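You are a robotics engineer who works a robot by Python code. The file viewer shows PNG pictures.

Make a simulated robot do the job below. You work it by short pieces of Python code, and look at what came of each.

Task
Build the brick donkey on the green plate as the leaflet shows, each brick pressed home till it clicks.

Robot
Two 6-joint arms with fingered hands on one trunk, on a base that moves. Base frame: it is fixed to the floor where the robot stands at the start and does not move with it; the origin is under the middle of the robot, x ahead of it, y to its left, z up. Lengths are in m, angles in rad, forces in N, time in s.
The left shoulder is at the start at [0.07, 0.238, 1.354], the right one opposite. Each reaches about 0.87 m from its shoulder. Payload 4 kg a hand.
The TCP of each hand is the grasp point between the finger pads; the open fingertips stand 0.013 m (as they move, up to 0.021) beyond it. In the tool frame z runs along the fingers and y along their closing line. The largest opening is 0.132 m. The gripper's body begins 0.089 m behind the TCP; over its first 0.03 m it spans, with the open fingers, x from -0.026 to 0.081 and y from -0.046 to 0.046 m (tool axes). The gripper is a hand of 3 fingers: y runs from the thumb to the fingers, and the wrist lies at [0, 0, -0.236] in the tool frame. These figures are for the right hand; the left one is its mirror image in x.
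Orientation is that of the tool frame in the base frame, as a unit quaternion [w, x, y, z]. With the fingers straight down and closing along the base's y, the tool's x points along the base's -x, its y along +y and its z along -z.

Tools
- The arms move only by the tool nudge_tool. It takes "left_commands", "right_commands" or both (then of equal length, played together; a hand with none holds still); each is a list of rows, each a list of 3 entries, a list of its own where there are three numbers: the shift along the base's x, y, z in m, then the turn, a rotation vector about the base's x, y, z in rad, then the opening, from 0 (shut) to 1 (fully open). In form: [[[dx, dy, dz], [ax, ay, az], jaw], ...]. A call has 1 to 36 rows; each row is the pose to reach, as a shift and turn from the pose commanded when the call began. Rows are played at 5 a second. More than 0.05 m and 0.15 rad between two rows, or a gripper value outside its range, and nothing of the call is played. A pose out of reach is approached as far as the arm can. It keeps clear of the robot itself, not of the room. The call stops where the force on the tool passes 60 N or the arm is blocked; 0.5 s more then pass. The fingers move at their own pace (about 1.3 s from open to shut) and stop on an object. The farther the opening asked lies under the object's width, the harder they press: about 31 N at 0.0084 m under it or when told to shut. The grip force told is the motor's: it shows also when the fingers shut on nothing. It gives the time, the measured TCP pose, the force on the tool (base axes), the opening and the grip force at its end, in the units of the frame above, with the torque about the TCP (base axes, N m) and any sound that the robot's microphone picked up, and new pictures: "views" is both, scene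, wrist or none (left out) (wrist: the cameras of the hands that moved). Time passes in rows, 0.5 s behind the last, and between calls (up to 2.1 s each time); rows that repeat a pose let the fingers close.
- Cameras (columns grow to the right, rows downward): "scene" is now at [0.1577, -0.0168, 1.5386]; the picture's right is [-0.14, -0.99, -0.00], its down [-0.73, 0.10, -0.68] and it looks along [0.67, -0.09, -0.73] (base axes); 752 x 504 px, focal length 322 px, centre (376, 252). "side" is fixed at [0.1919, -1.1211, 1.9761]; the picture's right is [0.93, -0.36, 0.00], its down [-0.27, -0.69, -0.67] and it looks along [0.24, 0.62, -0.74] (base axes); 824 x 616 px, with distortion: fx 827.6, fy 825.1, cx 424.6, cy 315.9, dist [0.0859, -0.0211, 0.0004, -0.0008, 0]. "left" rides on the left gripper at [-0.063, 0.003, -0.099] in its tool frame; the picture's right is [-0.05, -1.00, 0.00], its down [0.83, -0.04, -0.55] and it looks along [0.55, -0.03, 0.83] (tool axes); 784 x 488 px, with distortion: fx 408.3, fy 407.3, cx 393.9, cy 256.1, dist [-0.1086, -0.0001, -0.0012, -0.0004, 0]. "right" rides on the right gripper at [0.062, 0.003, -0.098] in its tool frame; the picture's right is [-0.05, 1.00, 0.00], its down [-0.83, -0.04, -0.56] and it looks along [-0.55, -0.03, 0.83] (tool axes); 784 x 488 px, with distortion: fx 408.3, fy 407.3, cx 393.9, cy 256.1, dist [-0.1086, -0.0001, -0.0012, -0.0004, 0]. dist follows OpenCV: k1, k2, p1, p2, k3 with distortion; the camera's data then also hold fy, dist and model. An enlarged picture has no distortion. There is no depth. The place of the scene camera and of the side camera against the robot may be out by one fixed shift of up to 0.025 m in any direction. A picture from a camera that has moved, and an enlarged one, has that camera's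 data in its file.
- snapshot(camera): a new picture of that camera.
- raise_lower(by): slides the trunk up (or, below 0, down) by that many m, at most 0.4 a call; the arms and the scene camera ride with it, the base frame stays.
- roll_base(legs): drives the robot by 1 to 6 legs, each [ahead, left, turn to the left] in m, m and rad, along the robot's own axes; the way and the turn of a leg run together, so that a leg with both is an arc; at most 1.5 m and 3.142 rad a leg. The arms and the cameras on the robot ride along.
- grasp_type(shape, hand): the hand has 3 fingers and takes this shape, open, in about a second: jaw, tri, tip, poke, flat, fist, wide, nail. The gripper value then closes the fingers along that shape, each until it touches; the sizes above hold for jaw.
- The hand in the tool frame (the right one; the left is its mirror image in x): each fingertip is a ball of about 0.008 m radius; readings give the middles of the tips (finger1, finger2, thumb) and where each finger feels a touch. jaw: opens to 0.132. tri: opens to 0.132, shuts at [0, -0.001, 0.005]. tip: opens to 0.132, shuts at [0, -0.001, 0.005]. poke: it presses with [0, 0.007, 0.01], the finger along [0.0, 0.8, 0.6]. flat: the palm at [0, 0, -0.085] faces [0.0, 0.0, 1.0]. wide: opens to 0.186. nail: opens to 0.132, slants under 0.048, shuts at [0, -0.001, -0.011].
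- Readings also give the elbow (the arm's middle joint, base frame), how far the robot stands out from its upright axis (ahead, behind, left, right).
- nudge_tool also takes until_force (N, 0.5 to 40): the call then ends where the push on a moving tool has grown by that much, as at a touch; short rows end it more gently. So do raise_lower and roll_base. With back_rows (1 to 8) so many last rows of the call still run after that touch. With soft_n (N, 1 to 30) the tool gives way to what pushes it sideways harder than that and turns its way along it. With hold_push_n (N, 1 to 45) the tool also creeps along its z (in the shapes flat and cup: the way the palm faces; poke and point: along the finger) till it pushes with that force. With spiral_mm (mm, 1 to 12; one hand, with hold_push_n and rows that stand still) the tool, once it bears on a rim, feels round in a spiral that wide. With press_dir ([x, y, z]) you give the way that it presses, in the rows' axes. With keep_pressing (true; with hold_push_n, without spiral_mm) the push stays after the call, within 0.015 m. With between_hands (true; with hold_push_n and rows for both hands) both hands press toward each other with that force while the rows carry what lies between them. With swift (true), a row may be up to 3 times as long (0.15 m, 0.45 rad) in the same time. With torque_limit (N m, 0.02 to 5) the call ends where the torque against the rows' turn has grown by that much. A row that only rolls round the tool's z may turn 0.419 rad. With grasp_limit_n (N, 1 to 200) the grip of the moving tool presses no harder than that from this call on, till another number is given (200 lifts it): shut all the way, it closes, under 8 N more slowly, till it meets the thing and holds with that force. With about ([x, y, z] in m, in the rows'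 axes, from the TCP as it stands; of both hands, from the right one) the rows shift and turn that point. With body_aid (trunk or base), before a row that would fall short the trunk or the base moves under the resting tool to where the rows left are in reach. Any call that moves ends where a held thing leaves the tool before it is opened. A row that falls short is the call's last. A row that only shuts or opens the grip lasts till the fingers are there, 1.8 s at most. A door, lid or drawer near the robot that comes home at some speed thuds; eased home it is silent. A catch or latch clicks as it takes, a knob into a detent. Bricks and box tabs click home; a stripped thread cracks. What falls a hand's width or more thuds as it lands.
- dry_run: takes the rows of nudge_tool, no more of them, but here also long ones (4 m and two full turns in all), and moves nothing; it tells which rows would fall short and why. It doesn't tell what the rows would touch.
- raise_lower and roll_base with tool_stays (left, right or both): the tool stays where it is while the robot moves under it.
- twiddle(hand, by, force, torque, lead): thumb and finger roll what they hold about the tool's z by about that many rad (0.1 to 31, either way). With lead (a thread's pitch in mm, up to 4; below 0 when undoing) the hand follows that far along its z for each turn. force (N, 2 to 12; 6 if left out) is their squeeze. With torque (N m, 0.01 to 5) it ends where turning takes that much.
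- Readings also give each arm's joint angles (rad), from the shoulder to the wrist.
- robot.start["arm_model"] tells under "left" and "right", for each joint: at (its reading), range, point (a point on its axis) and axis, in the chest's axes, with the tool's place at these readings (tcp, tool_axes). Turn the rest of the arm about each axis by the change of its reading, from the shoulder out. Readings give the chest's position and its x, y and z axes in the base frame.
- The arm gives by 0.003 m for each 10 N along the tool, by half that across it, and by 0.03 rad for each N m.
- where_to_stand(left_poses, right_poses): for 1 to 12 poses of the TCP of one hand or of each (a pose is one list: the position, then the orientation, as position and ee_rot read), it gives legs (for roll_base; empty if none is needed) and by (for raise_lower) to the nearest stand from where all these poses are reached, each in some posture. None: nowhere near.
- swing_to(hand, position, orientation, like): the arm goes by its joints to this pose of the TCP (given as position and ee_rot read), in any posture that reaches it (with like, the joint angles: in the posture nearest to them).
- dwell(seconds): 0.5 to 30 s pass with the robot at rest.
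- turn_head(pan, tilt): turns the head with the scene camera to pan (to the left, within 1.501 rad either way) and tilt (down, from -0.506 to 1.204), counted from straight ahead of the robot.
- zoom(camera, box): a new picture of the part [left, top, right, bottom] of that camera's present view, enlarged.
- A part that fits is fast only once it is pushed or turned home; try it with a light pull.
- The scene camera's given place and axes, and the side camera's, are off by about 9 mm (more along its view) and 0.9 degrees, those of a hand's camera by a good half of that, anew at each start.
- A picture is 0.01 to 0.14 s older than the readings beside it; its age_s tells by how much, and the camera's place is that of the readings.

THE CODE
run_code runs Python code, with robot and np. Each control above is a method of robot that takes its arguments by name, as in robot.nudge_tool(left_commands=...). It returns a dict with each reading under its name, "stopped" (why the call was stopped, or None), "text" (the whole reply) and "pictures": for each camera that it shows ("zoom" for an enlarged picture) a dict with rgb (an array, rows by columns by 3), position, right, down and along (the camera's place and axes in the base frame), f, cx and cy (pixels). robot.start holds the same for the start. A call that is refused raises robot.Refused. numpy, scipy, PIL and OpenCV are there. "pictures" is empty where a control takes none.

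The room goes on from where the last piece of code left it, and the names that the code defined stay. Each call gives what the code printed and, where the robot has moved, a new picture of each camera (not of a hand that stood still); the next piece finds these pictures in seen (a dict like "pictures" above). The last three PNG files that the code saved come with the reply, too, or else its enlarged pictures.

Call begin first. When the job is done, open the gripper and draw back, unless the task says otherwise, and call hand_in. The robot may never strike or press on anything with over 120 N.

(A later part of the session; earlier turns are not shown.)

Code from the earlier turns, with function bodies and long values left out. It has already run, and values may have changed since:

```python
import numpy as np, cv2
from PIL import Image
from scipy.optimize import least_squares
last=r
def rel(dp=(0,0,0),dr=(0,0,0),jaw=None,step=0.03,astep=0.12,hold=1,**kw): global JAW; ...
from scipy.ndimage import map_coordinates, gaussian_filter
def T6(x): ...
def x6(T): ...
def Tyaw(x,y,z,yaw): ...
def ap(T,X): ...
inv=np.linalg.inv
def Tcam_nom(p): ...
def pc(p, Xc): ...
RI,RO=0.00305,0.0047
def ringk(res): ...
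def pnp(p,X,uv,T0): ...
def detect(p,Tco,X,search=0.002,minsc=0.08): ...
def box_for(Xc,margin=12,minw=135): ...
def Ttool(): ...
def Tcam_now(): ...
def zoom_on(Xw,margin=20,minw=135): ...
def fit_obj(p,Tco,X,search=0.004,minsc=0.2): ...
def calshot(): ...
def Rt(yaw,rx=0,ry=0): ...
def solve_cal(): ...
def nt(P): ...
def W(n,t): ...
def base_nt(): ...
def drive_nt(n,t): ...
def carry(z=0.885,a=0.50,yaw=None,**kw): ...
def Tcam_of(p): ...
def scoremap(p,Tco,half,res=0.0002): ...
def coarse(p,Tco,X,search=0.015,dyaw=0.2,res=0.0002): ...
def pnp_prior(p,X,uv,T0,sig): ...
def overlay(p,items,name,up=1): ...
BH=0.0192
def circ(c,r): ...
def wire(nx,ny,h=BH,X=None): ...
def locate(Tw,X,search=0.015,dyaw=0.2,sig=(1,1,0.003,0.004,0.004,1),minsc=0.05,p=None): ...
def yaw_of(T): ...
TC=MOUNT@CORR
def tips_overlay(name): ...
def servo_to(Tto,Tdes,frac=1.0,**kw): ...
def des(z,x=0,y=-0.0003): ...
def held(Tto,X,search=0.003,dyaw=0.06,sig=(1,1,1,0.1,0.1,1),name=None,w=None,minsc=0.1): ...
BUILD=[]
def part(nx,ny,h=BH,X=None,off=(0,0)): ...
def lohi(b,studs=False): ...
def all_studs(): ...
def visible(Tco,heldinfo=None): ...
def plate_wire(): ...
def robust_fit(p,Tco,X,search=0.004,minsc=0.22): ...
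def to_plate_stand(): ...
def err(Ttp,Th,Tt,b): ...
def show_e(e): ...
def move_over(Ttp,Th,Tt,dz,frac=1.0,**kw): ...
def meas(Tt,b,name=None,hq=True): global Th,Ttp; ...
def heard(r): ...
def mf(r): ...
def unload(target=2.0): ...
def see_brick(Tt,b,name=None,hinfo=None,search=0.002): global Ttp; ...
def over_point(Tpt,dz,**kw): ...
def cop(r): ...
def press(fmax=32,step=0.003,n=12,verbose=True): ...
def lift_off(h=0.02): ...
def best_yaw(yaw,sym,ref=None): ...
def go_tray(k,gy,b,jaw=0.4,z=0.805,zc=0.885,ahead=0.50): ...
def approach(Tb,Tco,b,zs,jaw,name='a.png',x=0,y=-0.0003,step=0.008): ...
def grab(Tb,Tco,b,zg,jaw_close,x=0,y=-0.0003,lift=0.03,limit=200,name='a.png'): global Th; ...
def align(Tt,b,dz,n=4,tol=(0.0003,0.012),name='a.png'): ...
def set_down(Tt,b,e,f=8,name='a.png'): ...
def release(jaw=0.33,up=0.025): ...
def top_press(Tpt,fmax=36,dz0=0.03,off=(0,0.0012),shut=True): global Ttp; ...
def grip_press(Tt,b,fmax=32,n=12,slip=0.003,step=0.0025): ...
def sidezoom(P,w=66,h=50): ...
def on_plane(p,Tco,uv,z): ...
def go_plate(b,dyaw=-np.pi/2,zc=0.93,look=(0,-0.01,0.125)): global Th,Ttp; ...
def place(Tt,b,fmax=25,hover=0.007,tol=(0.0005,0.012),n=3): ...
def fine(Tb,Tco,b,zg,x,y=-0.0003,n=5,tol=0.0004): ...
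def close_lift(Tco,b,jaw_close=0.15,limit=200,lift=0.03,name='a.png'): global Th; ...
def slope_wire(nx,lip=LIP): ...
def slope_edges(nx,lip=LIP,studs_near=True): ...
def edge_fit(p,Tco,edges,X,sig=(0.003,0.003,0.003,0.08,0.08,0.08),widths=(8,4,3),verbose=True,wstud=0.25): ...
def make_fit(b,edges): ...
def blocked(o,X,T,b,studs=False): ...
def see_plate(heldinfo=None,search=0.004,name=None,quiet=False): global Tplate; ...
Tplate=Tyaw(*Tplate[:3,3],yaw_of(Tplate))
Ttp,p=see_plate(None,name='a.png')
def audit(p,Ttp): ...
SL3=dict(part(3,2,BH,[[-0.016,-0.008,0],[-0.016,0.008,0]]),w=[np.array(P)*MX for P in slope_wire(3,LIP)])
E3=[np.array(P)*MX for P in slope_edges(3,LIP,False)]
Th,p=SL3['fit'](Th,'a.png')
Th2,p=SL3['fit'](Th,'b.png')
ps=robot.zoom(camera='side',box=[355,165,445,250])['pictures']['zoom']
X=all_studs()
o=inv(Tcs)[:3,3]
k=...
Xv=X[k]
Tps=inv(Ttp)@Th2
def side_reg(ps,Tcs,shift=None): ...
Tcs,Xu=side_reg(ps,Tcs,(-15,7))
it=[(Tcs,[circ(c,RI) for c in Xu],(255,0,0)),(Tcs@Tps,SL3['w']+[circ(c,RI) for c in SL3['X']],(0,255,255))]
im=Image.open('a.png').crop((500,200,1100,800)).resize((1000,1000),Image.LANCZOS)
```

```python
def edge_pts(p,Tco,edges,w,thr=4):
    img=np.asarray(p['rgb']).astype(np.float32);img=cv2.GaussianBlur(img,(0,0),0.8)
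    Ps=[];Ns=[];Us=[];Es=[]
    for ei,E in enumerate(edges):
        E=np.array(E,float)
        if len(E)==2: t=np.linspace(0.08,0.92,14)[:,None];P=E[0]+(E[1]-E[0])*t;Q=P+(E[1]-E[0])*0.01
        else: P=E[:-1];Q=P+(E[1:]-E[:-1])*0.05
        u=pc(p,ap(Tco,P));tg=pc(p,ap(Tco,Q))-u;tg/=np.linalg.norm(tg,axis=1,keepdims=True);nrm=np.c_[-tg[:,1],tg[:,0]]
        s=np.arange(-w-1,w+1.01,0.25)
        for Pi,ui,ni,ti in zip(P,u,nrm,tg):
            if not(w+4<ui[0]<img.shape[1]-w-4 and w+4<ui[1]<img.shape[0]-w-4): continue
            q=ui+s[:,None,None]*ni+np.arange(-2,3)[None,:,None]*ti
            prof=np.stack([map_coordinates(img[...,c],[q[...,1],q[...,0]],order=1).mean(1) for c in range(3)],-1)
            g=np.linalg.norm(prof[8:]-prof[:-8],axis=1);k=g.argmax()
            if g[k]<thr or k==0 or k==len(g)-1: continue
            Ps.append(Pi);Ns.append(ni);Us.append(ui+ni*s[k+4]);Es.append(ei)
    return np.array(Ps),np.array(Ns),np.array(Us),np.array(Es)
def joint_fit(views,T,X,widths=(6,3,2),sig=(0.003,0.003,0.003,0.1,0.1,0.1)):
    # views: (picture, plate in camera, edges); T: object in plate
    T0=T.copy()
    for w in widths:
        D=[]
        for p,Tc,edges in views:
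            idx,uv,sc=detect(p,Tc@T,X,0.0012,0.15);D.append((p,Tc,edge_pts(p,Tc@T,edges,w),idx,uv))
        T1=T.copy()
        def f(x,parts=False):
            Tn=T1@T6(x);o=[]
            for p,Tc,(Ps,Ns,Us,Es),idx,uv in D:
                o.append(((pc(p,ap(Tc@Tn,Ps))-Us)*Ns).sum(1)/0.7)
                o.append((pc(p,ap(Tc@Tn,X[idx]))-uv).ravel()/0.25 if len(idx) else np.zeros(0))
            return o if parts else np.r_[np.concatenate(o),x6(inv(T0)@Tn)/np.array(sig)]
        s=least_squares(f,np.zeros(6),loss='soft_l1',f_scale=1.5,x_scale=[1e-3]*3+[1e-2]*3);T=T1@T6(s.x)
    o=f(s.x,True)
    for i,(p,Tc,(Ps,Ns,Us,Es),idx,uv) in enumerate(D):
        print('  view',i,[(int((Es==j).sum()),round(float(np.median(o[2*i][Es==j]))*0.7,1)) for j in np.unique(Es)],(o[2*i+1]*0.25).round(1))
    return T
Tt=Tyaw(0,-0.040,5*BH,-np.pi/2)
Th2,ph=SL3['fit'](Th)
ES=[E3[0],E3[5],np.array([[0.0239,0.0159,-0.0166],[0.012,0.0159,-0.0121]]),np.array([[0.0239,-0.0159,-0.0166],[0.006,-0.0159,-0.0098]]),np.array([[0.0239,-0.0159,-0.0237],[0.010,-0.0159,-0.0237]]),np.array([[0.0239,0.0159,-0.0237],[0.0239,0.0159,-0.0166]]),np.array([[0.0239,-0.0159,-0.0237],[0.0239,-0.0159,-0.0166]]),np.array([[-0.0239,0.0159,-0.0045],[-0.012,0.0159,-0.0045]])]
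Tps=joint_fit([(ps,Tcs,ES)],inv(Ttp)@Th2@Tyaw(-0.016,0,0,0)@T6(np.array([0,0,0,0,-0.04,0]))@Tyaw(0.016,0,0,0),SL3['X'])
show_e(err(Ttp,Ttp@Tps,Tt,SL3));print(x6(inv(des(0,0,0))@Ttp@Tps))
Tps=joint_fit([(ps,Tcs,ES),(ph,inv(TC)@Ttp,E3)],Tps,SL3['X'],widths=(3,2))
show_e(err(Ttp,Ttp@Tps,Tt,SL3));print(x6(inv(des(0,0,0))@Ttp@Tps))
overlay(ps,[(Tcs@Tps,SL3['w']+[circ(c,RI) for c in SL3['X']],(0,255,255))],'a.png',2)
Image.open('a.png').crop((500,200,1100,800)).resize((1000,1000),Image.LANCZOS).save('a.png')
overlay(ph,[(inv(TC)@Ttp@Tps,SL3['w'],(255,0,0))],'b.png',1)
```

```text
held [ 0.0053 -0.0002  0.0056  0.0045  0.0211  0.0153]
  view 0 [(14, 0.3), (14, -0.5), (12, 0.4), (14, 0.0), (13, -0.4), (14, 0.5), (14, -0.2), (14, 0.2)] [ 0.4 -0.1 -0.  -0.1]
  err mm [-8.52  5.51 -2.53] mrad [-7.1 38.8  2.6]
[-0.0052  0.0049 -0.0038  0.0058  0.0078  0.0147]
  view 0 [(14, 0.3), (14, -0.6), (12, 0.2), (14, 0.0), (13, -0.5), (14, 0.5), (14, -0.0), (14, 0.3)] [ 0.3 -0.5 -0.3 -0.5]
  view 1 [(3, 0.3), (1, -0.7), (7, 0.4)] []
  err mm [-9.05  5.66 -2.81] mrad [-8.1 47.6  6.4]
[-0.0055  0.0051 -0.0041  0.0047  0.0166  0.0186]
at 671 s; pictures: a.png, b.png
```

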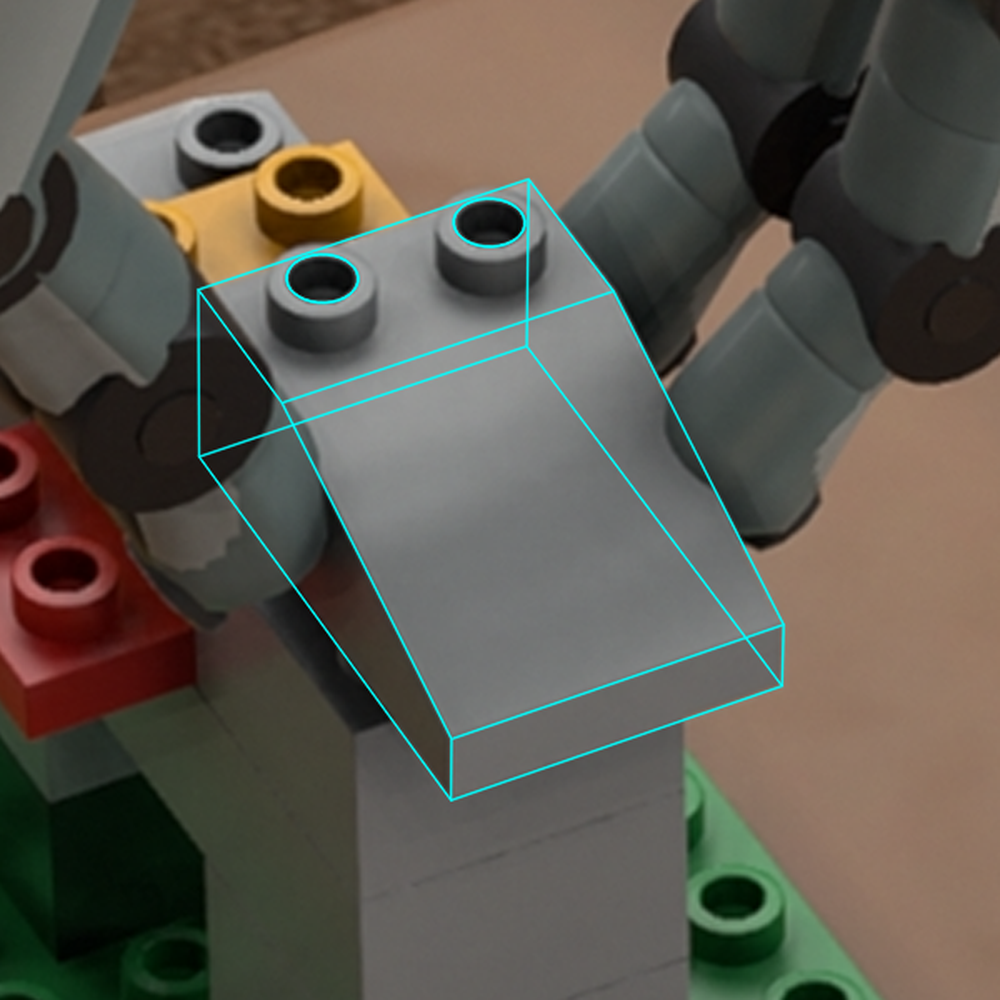

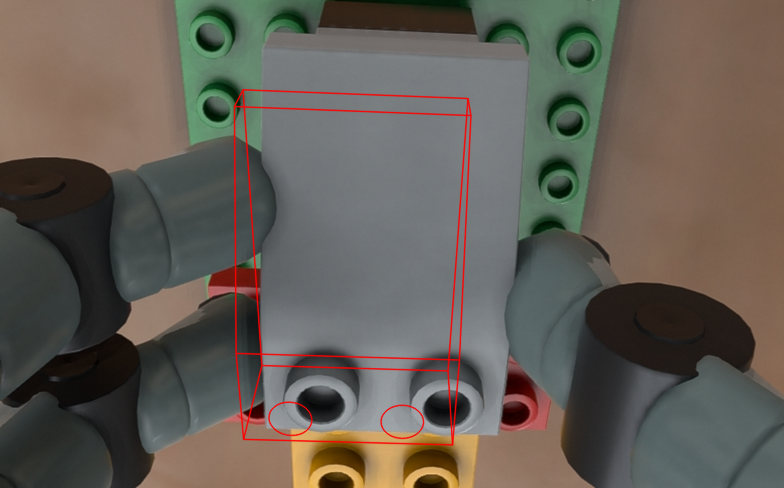

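```python
T00=inv(Ttp)@Th2@Tyaw(-0.016,0,0,0)@T6(np.array([0,0,0,0,-0.025,0]))@Tyaw(0.016,0,0,0)
Tps=joint_fit([(ps,Tcs,ES),(ph,inv(TC)@Ttp,E3)],T00,SL3['X'],widths=(7,4,3))
show_e(err(Ttp,Ttp@Tps,Tt,SL3));print(x6(inv(des(0,0,0))@Ttp@Tps))
overlay(ps,[(Tcs@Tps,SL3['w']+[circ(c,RI) for c in SL3['X']],(0,255,255))],'a.png',2)
Image.open('a.png').crop((500,200,1100,800)).resize((1000,1000),Image.LANCZOS).save('a.png')
overlay(ph,[(inv(TC)@Ttp@Tps,SL3['w'],(255,0,0))],'b.png',1)
```

```text
view 0 [(14, 0.3), (14, 0.2), (14, 0.9), (14, -0.3), (13, -0.8), (14, 1.6), (14, -0.3), (14, 0.5)] [-0.   0.2  0.   0.3]
  view 1 [(14, 0.1), (14, 0.4), (6, 3.3), (14, -0.6), (10, -0.7), (14, -0.5), (14, 0.5)] [-0.6  2.7 -0.1  2.4]
  err mm [2.81 0.25 7.57] mrad [-9.7 12.1 -1.5]
[ 0.0052 -0.0003  0.0066  0.0034 -0.0188  0.0104]
at 671 s; pictures: a.png, b.png
```

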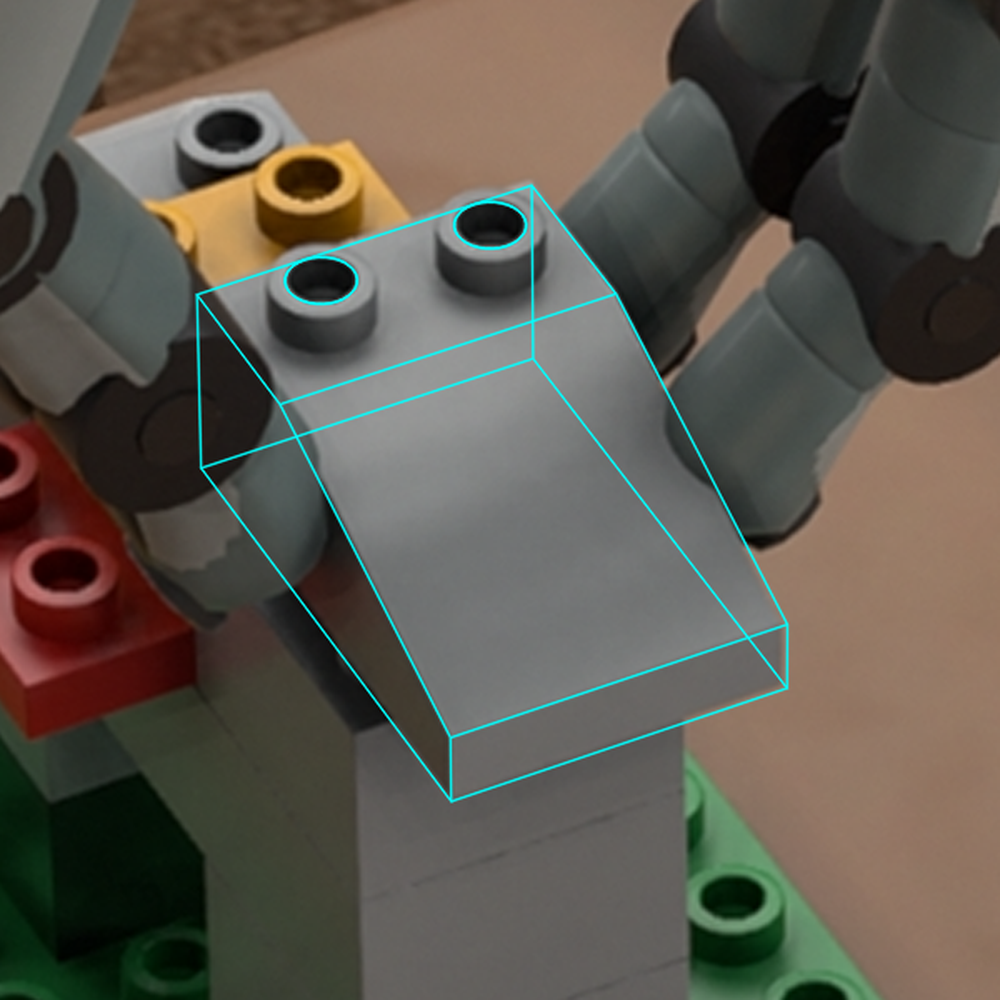

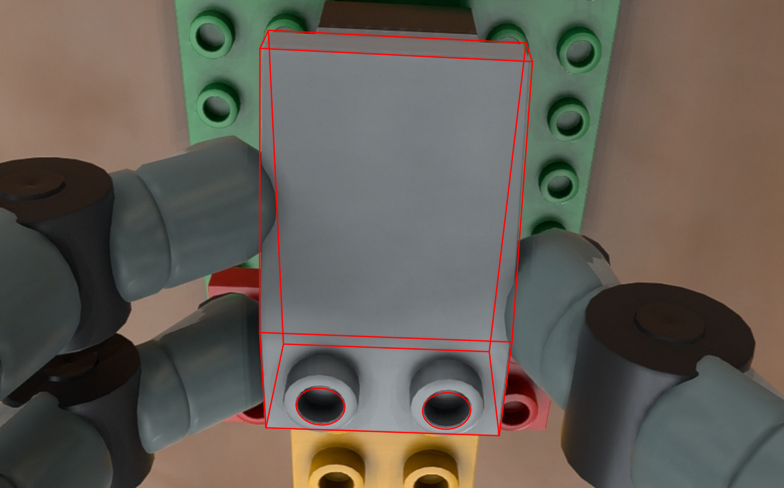

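```python
def sl3_edges(hw,xn,xb,zl):
    zt=-0.0045;zb=-0.0237;xs=-0.008
    def on(x): return zt+(zl-zt)*(x-xs)/(xn-xs)
    A=np.array
    EH=[A([[xn,-hw,zl],[xn,hw,zl]]),A([[xb,-hw,zt],[xs,-hw,zt]]),A([[xs,-hw,zt],[xn,-hw,zl]]),A([[xb,hw,zt],[xs,hw,zt]]),A([[xs,hw,zt],[xn,hw,zl]]),A([[xn,-hw,zb],[xn,hw,zb]]),A([[xb,-hw,zt],[xb,hw,zt]])]
    ES=[EH[0],EH[5],A([[xn,hw,zl],[0.012,hw,on(0.012)]]),A([[xn,-hw,zl],[0.006,-hw,on(0.006)]]),A([[xn,-hw,zb],[0.010,-hw,zb]]),A([[xn,hw,zb],[xn,hw,zl]]),A([[xn,-hw,zb],[xn,-hw,zl]]),A([[xb,hw,zt],[-0.012,hw,zt]])]
    return EH,ES
d=np.array([0.0157,0.0238,-0.0238,-0.0166]);T=Tps.copy();Xs=SL3['X']
for w in (4,3,2.5):
    EH,ES=sl3_edges(*d);D=[]
    for p_,Tc,ed,wh in [(ph,inv(TC)@Ttp,EH,0),(ps,Tcs,ES,1)]:
        Ps,Ns,Us,Es=edge_pts(p_,Tc@T,ed,w)
        tt=np.array([np.dot(P-ed[e][0],ed[e][1]-ed[e][0])/np.sum((ed[e][1]-ed[e][0])**2) for P,e in zip(Ps,Es)])
        idx,uv,sc=detect(p_,Tc@T,Xs,0.0012,0.15);D.append((p_,Tc,wh,tt,Ns,Us,Es,idx,uv))
    T1=T.copy()
    def f(x,parts=False):
        Tn=T1@T6(x[:6]);EE=sl3_edges(*x[6:10]);o=[]
        for p_,Tc,wh,tt,Ns,Us,Es,idx,uv in D:
            ed=np.array(EE[wh]);Ps=ed[Es,0]+(ed[Es,1]-ed[Es,0])*tt[:,None]
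            o.append(((pc(p_,ap(Tc@Tn,Ps))-Us)*Ns).sum(1)/0.7);o.append((pc(p_,ap(Tc@Tn,Xs[idx]))-uv).ravel()/0.2)
        return o if parts else np.r_[np.concatenate(o),(x[7]+x[8])/0.0001]
    s=least_squares(f,np.r_[np.zeros(6),d],loss='soft_l1',f_scale=1.5,x_scale=[1e-3]*3+[1e-2]*3+[1e-3]*4);T=T1@T6(s.x[:6]);d=s.x[6:]
o=f(s.x,True)
for i,DD in enumerate(D):
    Es=DD[6];print([(int((Es==j).sum()),round(float(np.median(o[2*i][Es==j]))*0.7,1)) for j in np.unique(Es)],(o[2*i+1]*0.2).round(1))
print(d*1000);show_e(err(Ttp,Ttp@T,Tt,SL3));print(x6(inv(des(0,0,0))@Ttp@T))
Tjoint=Ttp@T
```

```text
[(14, -0.3), (14, -1.3), (13, 1.2), (14, 0.5), (11, 0.3), (14, -0.3), (14, -0.0)] [ 0.1  0.6 -0.4  0.7]
[(14, 0.7), (14, 0.5), (13, 0.2), (14, 0.2), (12, 0.2), (14, 0.7), (14, 0.5), (14, -0.0)] [1.  0.5 1.1 0.3]
[ 15.6569  23.2468 -24.1338 -16.9251]
  err mm [3.25 0.41 7.87] mrad [ 0.8 23.3 -5.6]
[ 0.0059 -0.0003  0.0069  0.014  -0.0076  0.0065]
at 671 s; pictures: none, as the robot has not moved
```

```python
EH,ES=sl3_edges(0.01566,0.0237,-0.0239,-0.0166)
def meas2(Tt,b,EH,ES,name=None,box=[355,165,445,250],widths=(4,3)):
    global Th,Ttp,Tcs
    Tco=inv(TC)@Th;lo,hi=lohi(b,True)
    ph=robot.zoom(camera='left',box=box_for(ap(Tco,[[x,y,z] for x in(lo[0],hi[0]) for y in(lo[1],hi[1]) for z in(lo[2],hi[2])]),14))['pictures']['zoom']
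    Ttp,p=see_plate((Th,b),name=name,quiet=True)
    global ps
    ps=robot.zoom(camera='side',box=box)['pictures']['zoom'];Tcs,_=side_reg(ps,Tcs)
    T=joint_fit([(ps,Tcs,ES),(ph,inv(TC)@Ttp,EH)],inv(Ttp)@Th,b['X'],widths=widths)
    Th=Ttp@T;print('held',x6(inv(des(0,0,0))@Th));e=err(Ttp,Th,Tt,b);show_e(e)
    overlay(ps,[(Tcs@T,b['w']+[circ(c,RI) for c in b['X']],(0,255,255))],'d.png',2)
    Image.open('d.png').crop((500,200,1100,800)).resize((900,900),Image.LANCZOS).save('d.png')
    return e
Th=Tjoint.copy()
e=meas2(Tt,SL3,EH,ES,'a.png')
print([(b['name'],x6(b['T'])[:3]) for b in BUILD])
```

```text
28 0.11765470234184143
28 0.1185013052215944
  view 0 [(14, 0.5), (14, 1.1), (14, 0.3), (14, 0.2), (12, -0.1), (14, 0.9), (14, 0.5), (14, -0.0)] [ 0.3  0.1  0.5 -0.1]
  view 1 [(14, -0.6), (14, -1.3), (12, 1.3), (14, 0.5), (12, 0.8), (14, 0.2), (14, -0.4)] [-0.2  2.4 -0.2  2.5]
held [ 0.0055 -0.0004  0.0067  0.0159 -0.0067  0.0061]
  err mm [2.84 0.44 7.7 ] mrad [ 2.9 24.4 -6.3]
[('blk_rear', array([0.    , 0.032 , 0.0192])), ('blk_front', array([ 0.    , -0.032 ,  0.0192])), ('g_rear', array([0.    , 0.032 , 0.0384])), ('g_front', array([ 0.    , -0.032 ,  0.0384])), ('body', array([0.    , 0.    , 0.0576])), ('red', array([0.   , 0.   , 0.064])), ('yellow', array([0.    , 0.    , 0.0832])), ('neck', array([ 0.    , -0.032 ,  0.0768])), ('tail', array([0.    , 0.032 , 0.0768]))]
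at 671 s; pictures: a.png, d.png
```

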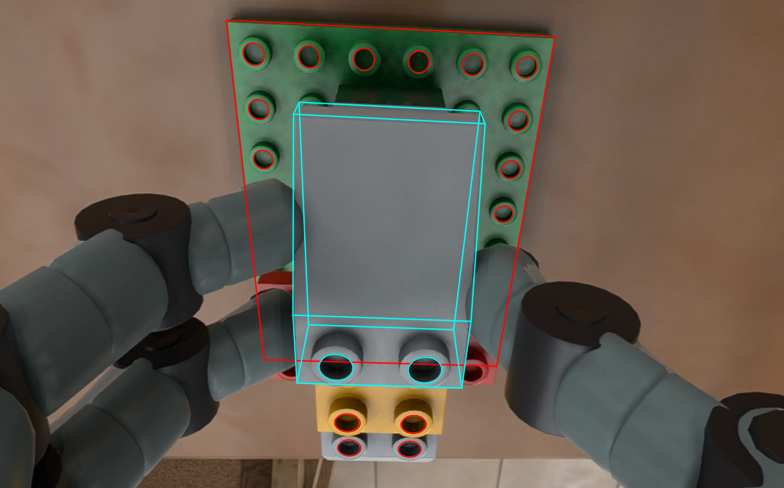

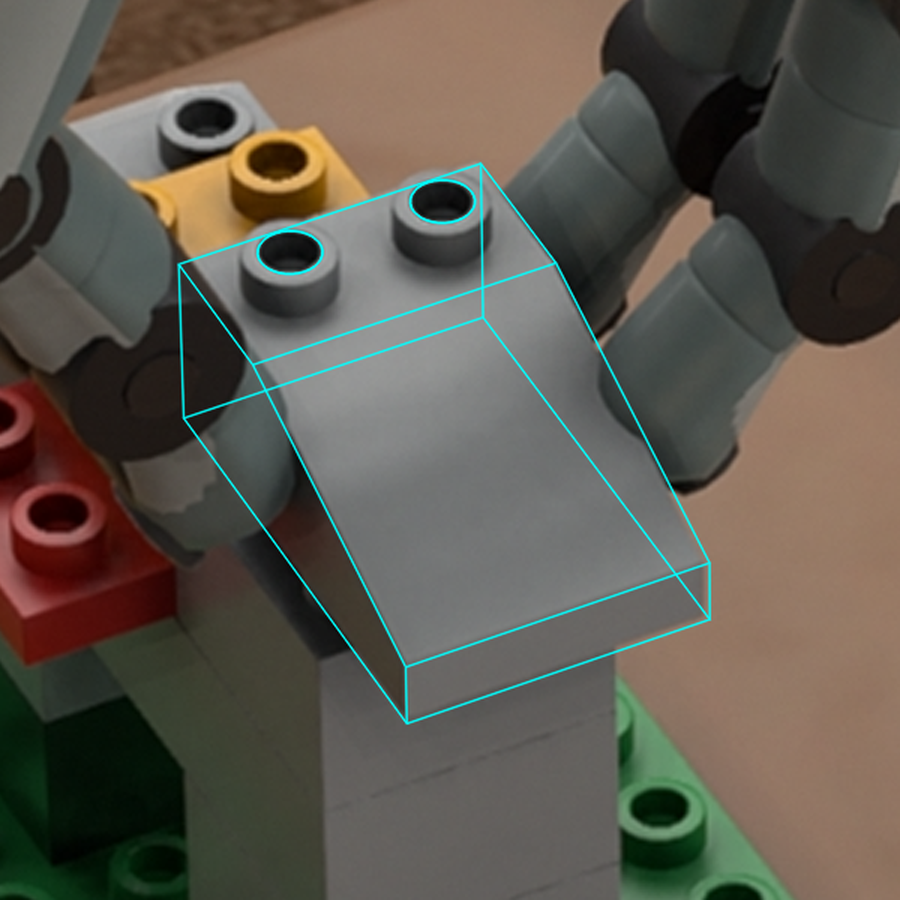

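```python
move_over(Ttp,Th,Tt@Tyaw(0.0013,0,0,0),0.0056,1.0,step=0.002,hold=2);print(mf(last))
e=meas2(Tt,SL3,EH,ES,'a.png');print(x6(Tplate))
```

```text
[ 0.1  -0.39  0.13]
29 0.12513967277623597
29 0.12531161961795423
  view 0 [(14, 0.2), (14, 1.0), (14, 0.3), (14, 0.3), (13, -0.2), (14, 1.0), (14, 0.3), (14, 0.3)] [ 0.1  0.1  0.2 -0.2]
  view 1 [(14, 0.2), (14, -1.1), (13, 1.5), (14, 0.3), (11, 0.3), (13, -2.2), (14, -0.0)] [-0.1  1.9 -0.4  2.3]
held [ 0.0056 -0.0003  0.0068  0.0151 -0.0081  0.0068]
  err mm [ 1.54 -0.13  6.78] mrad [ 0.4 -6.9  3. ]
[ 0.616   0.1613  0.7885 -0.0093  0.0041  0.1208]
at 672 s; pictures: scene, side, a.png, d.png
```

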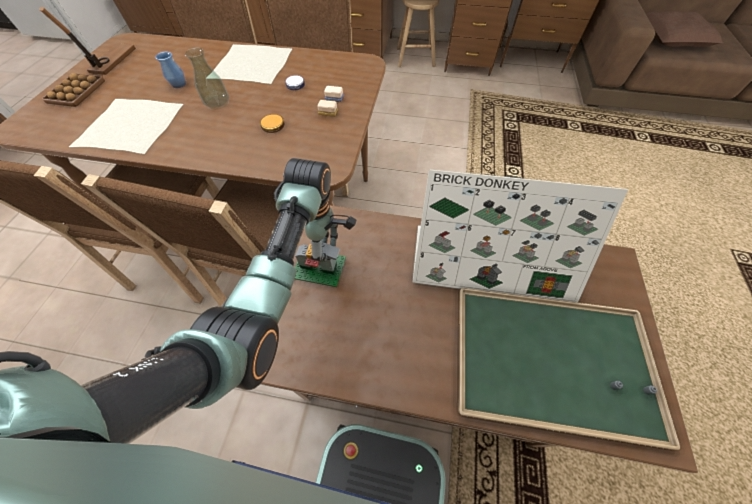

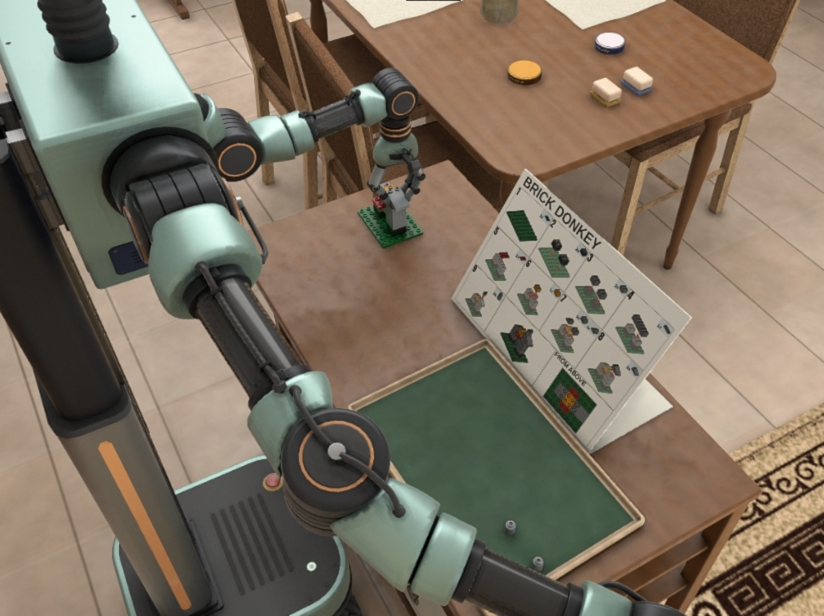

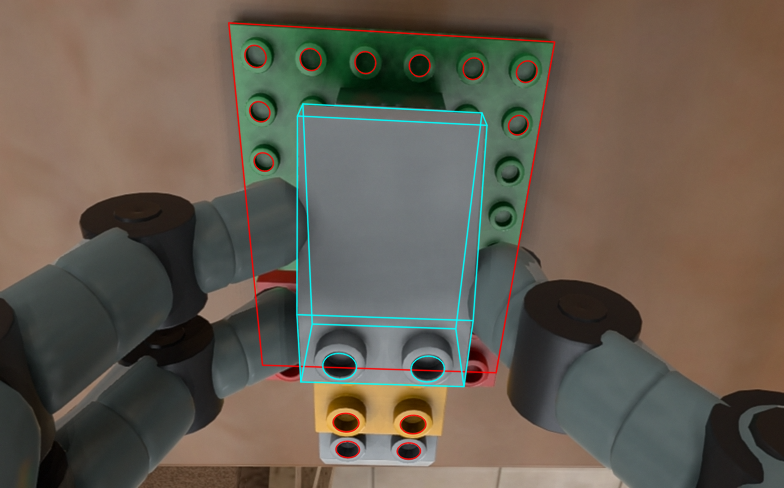

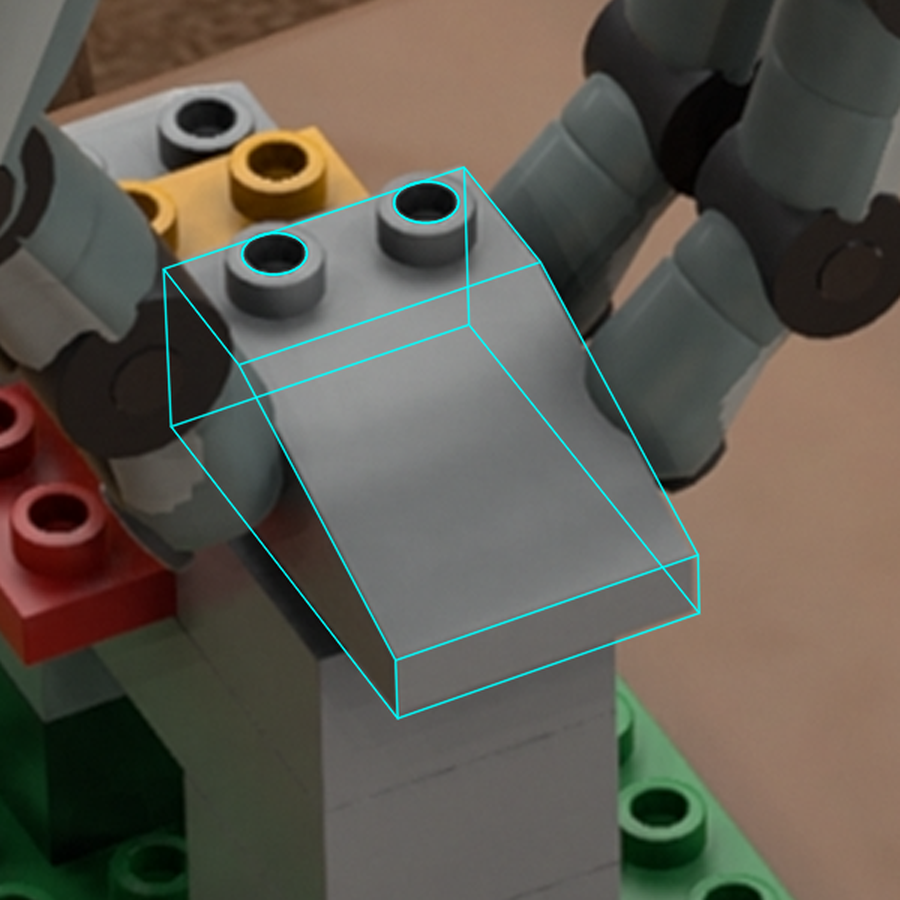

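```python
Rw=(Tplate@Tt)[:3,:3]
r=rel(Rw@np.array([0,0.0001,-0.0015]),step=0.001,hold=2);print(mf(r))
r=rel(Rw@np.array([-0.0011,0,0]),step=0.001,hold=2);print(mf(r))
e=meas2(Tt,SL3,EH,ES,'a.png');print(x6(Tplate))
```

```text
[-0.13 -0.45 -0.2 ]
[ 0.02  0.18 -0.02]
29 0.12426434207251794
29 0.12386412647779747
  view 0 [(14, 0.2), (13, 0.8), (14, 0.2), (14, -0.0), (14, -0.2), (14, 0.4), (14, 0.1), (14, 0.3)] [-0.1  0.   0.1 -0.4]
  view 1 [(14, -0.0), (14, -1.0), (13, 0.8), (14, 0.3), (10, -0.1), (4, 0.1), (14, -0.4)] [-0.2  1.9 -0.3  2.4]
held [ 0.0055  0.0005  0.0068 -0.0028 -0.0103  0.005 ]
  err mm [0.52 0.38 5.2 ] mrad [-17.4  -9.2   0.6]
[ 0.6162  0.1624  0.7885 -0.008   0.0036  0.1201]
at 674 s; pictures: scene, side, a.png, d.png
```

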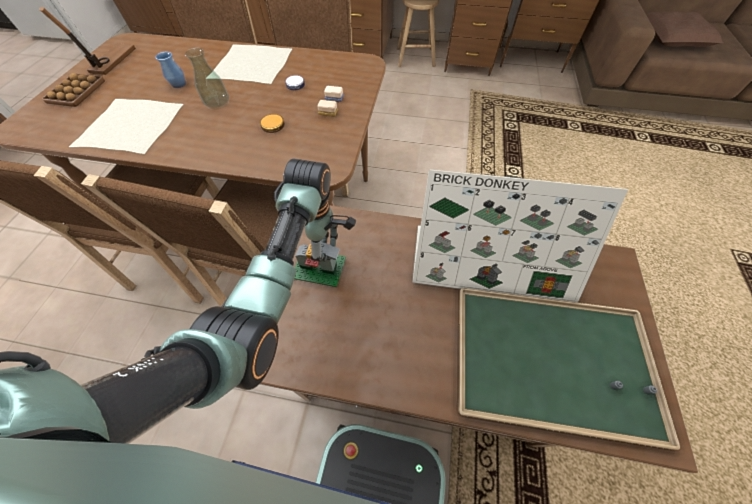

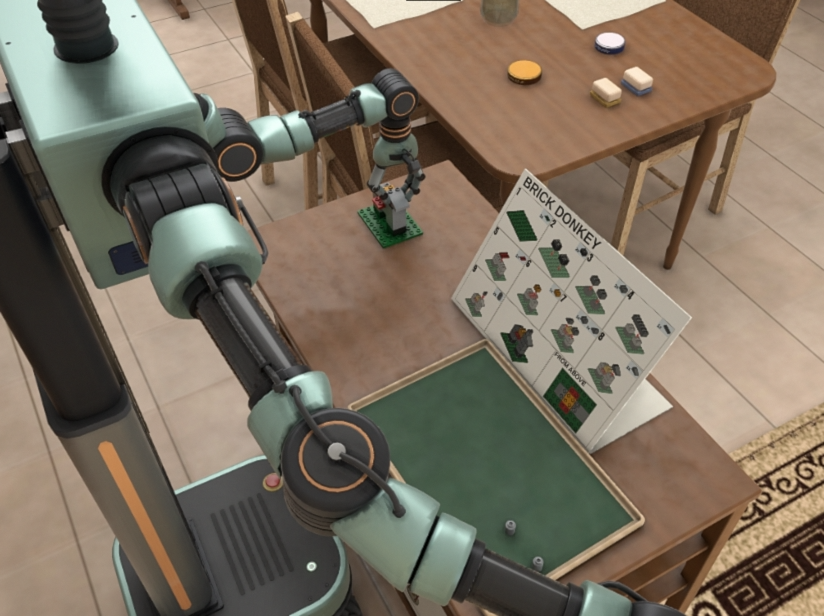

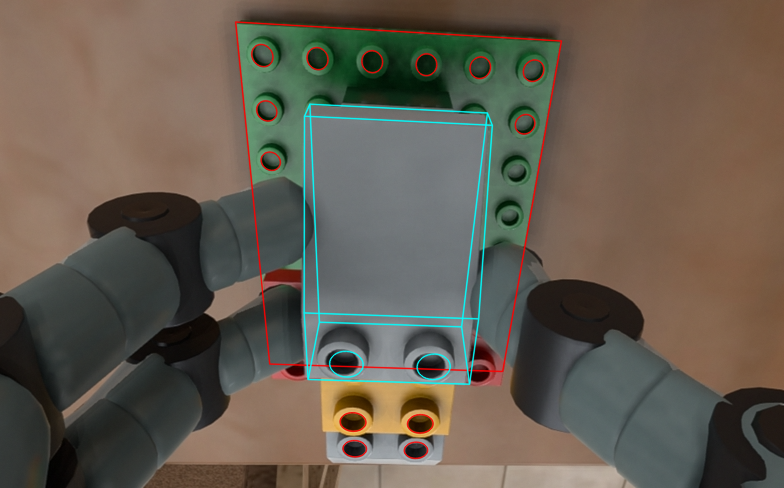

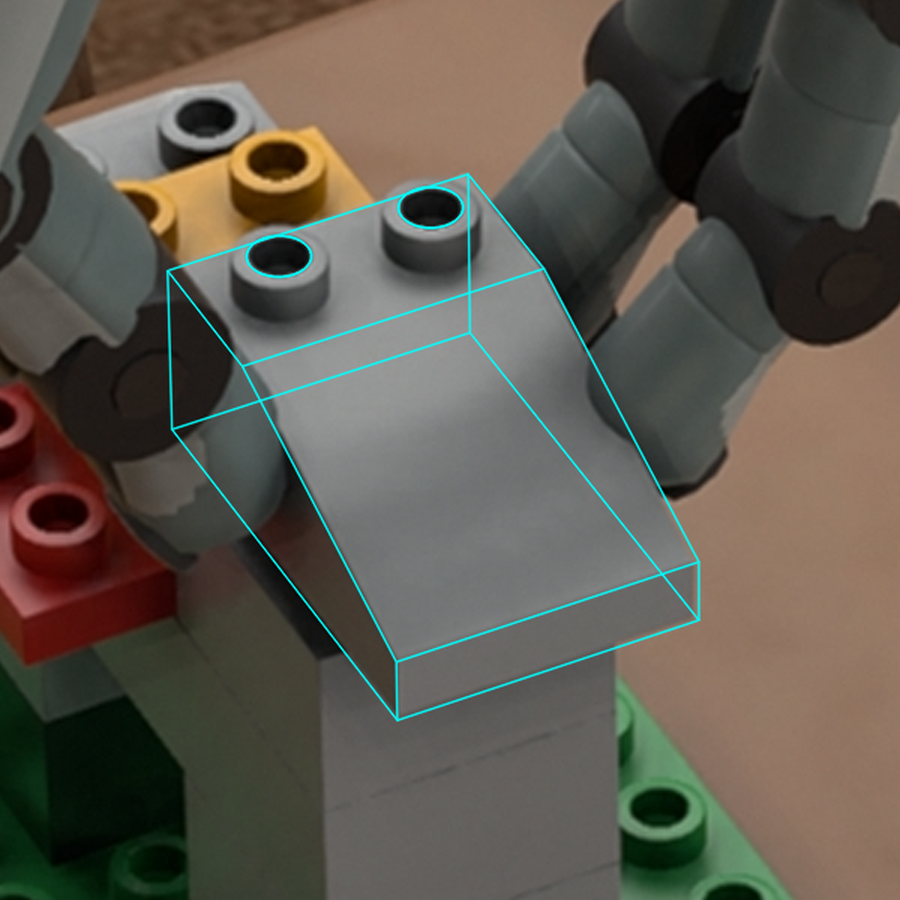

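```python
r=rel(Rw@np.array([-0.0003,-0.0003,-0.0022]),step=0.001,hold=2);print(mf(r),cop(r).round(1))
e=meas2(Tt,SL3,EH,ES,'a.png');print(x6(Tplate))
if mf(last)[2]<4:
    r=rel([0,0,-0.0015],step=0.001,hold=2);print(mf(r),cop(r).round(1),'click' in r['text'])
    e=meas2(Tt,SL3,EH,ES,'a.png');print(x6(Tplate))
```

```text
[-0.16  0.28  2.78] [11.5 -1.3]
30 0.190976835456325
30 0.1895029014859774
  view 0 [(14, 0.3), (14, 1.1), (14, 0.4), (14, 0.2), (13, -0.1), (14, 0.7), (14, 0.4), (14, 0.2)] [ 0.3 -0.1  0.4 -0.2]
  view 1 [(14, -0.1), (12, -0.6), (14, 1.2), (14, 0.3), (10, 0.5), (11, -2.7), (14, 0.1)] [-0.2  1.7 -0.4  1.8]
held [ 0.0055  0.0004  0.007  -0.0018 -0.0102  0.002 ]
  err mm [0.81 0.03 3.75] mrad [-15.6  -7.   -3.6]
[ 0.6162  0.1617  0.7877 -0.0109  0.0025  0.1226]
[0.48 0.07 3.68] [-1.7  2.5] False
30 0.1712645128042856
30 0.1727351540140443
  view 0 [(14, 0.3), (14, 1.0), (14, 0.4), (14, 0.2), (12, -0.3), (14, 0.8), (14, 0.5), (14, 0.2)] [ 0.2 -0.1  0.4 -0.2]
  view 1 [(14, -0.1), (12, -0.2), (14, 1.2), (14, 0.2), (10, 0.4), (11, -2.7), (14, 0.2)] [-0.2  1.6 -0.4  1.8]
held [ 0.0055  0.0005  0.007  -0.002  -0.0092  0.0018]
  err mm [0.79 0.03 3.68] mrad [-15.4  -5.9  -3.8]
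[ 0.6163  0.1618  0.7877 -0.0108  0.0025  0.1227]
at 676 s; pictures: scene, side, a.png, d.png
```

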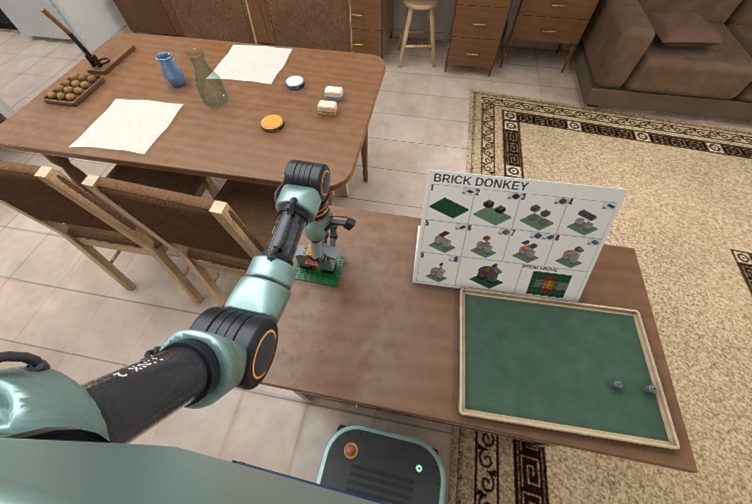

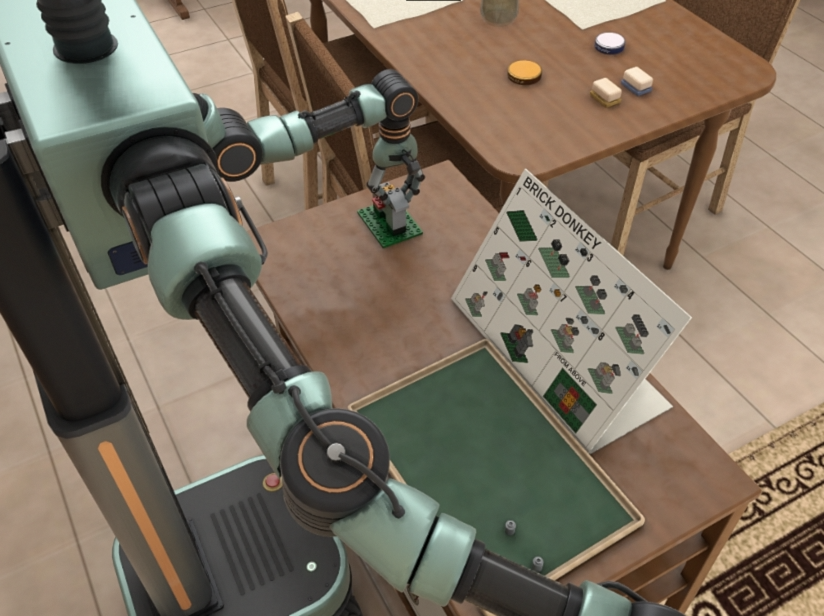

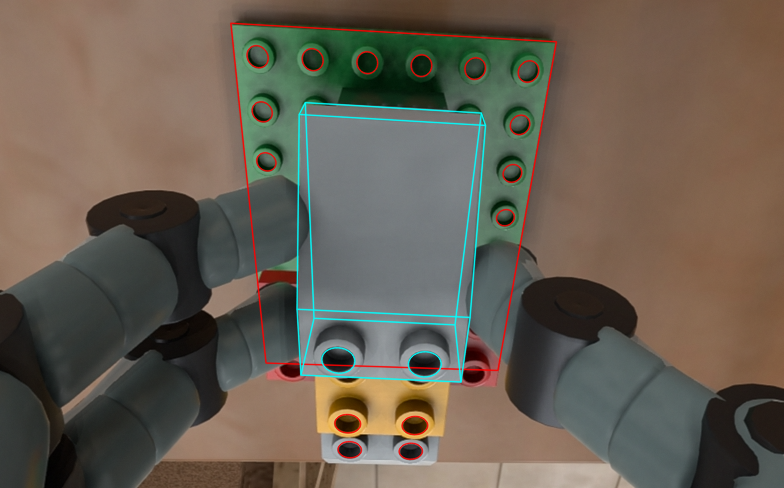

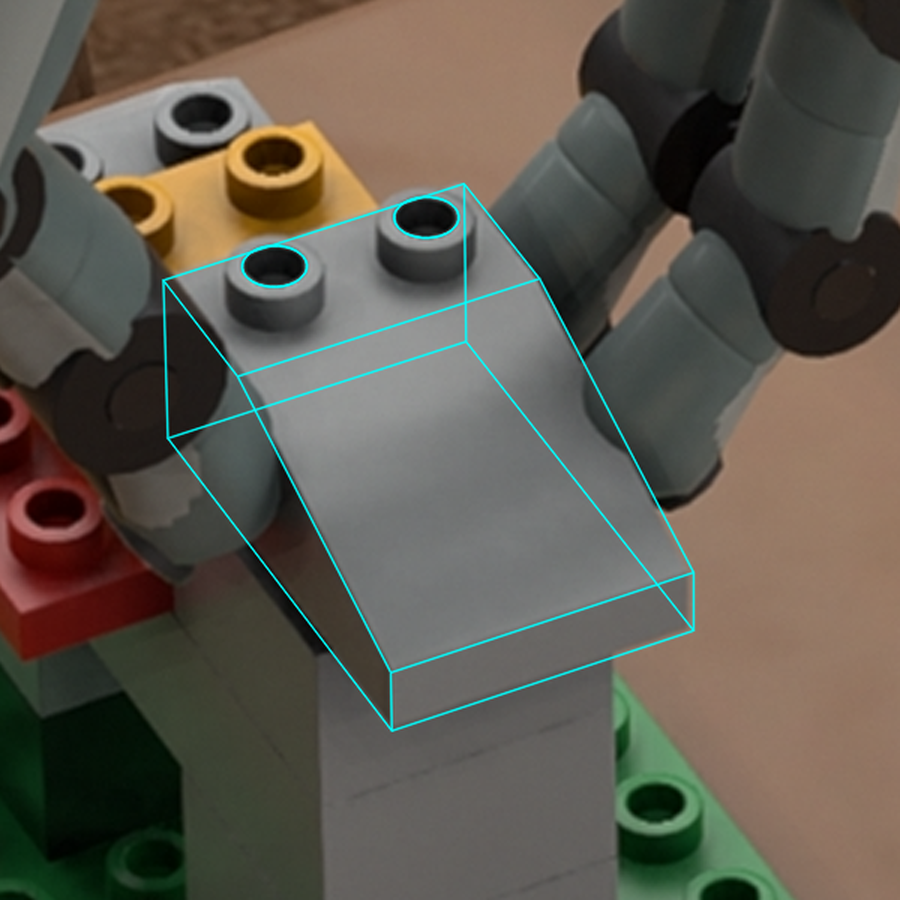

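```python
for i in range(4):
    F=mf(last);lat=np.clip(F[:2]*0.00015,-0.0007,0.0007)
    r=rel([lat[0],lat[1],-0.002],step=0.001,hold=2);ck='click' in r['text'];print('F',mf(r),cop(r).round(1),'CLICK' if ck else '')
    e=meas2(Tt,SL3,EH,ES,'a.png')
    if ck or mf(r)[2]>15: break
```

```text
F [-1.33  0.19  7.47] [1. 5.] 
30 0.14540784870051923
30 0.14604147902949025
  view 0 [(14, 0.2), (13, 1.0), (14, 0.3), (14, 0.1), (13, -0.1), (14, 1.0), (14, 0.6), (14, 0.1)] [ 0.2  0.2  0.4 -0.2]
  view 1 [(14, 0.1), (12, -0.2), (13, 1.4), (14, 0.2), (10, 0.5), (12, -2.4), (14, 0.1)] [-0.3  1.8 -0.3  2. ]
held [ 0.0056  0.0005  0.0073 -0.0051 -0.0078  0.0006]
  err mm [0.86 0.07 3.35] mrad [-17.2  -3.7  -5. ]
F [-2.39  0.1   9.09] [ 5.6 -0.1] 
30 0.13588866906848154
30 0.1356638500584651
  view 0 [(14, -0.0), (13, 0.7), (14, 0.3), (14, 0.0), (13, -0.2), (14, 0.9), (14, 0.0), (14, 0.4)] [-0.1 -0.  -0.  -0.3]
  view 1 [(14, 0.5), (12, -0.1), (12, 0.7), (14, 0.0), (9, 0.2), (14, -1.5), (14, 0.2)] [-0.3  1.5 -0.5  1.9]
held [ 0.0057  0.0007  0.0074 -0.0151  0.0009  0.0049]
  err mm [0.62 0.07 2.88] mrad [-26.5   2.6  -1.2]
F [-2.34  0.07  9.28] [-2.1 -0.1] 
31 0.2307021356375321
31 0.2306810348417672
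  view 0 [(14, 0.5), (14, 1.0), (14, 0.5), (14, 0.3), (13, -0.0), (14, 1.2), (14, 0.3), (14, 0.1)] [ 0.3 -0.   0.5 -0.3]
  view 1 [(14, -0.2), (14, -0.2), (12, 1.0), (14, 0.4), (11, 0.6), (14, -0.1), (14, -0.1)] [-0.2  1.6 -0.2  1.9]
held [ 0.0056  0.0003  0.0074 -0.0077  0.0003  0.0046]
  err mm [0.61 0.02 0.74] mrad [-20.1   3.7  -1.2]
F [-0.82  0.83 11.02] [4.6 1.7] 
32 0.21978783541085753
32 0.22075831398835316
  view 0 [(14, 0.5), (14, 1.3), (14, 0.5), (14, 0.3), (13, -0.0), (14, 1.2), (14, 0.2), (14, -0.0)] [ 0.5 -0.1  0.6 -0.2]
  view 1 [(14, -0.5), (14, -0.0), (12, 1.0), (13, 0.5), (13, 0.8), (14, -0.0), (14, 0.0)] [-0.1  1.4 -0.2  1.6]
held [ 0.0055  0.0004  0.0075 -0.0054 -0.0061  0.0036]
  err mm [0.58 0.02 0.57] mrad [-15.4  -2.4  -1.8]
at 680 s; pictures: scene, left, side, a.png, d.png
```

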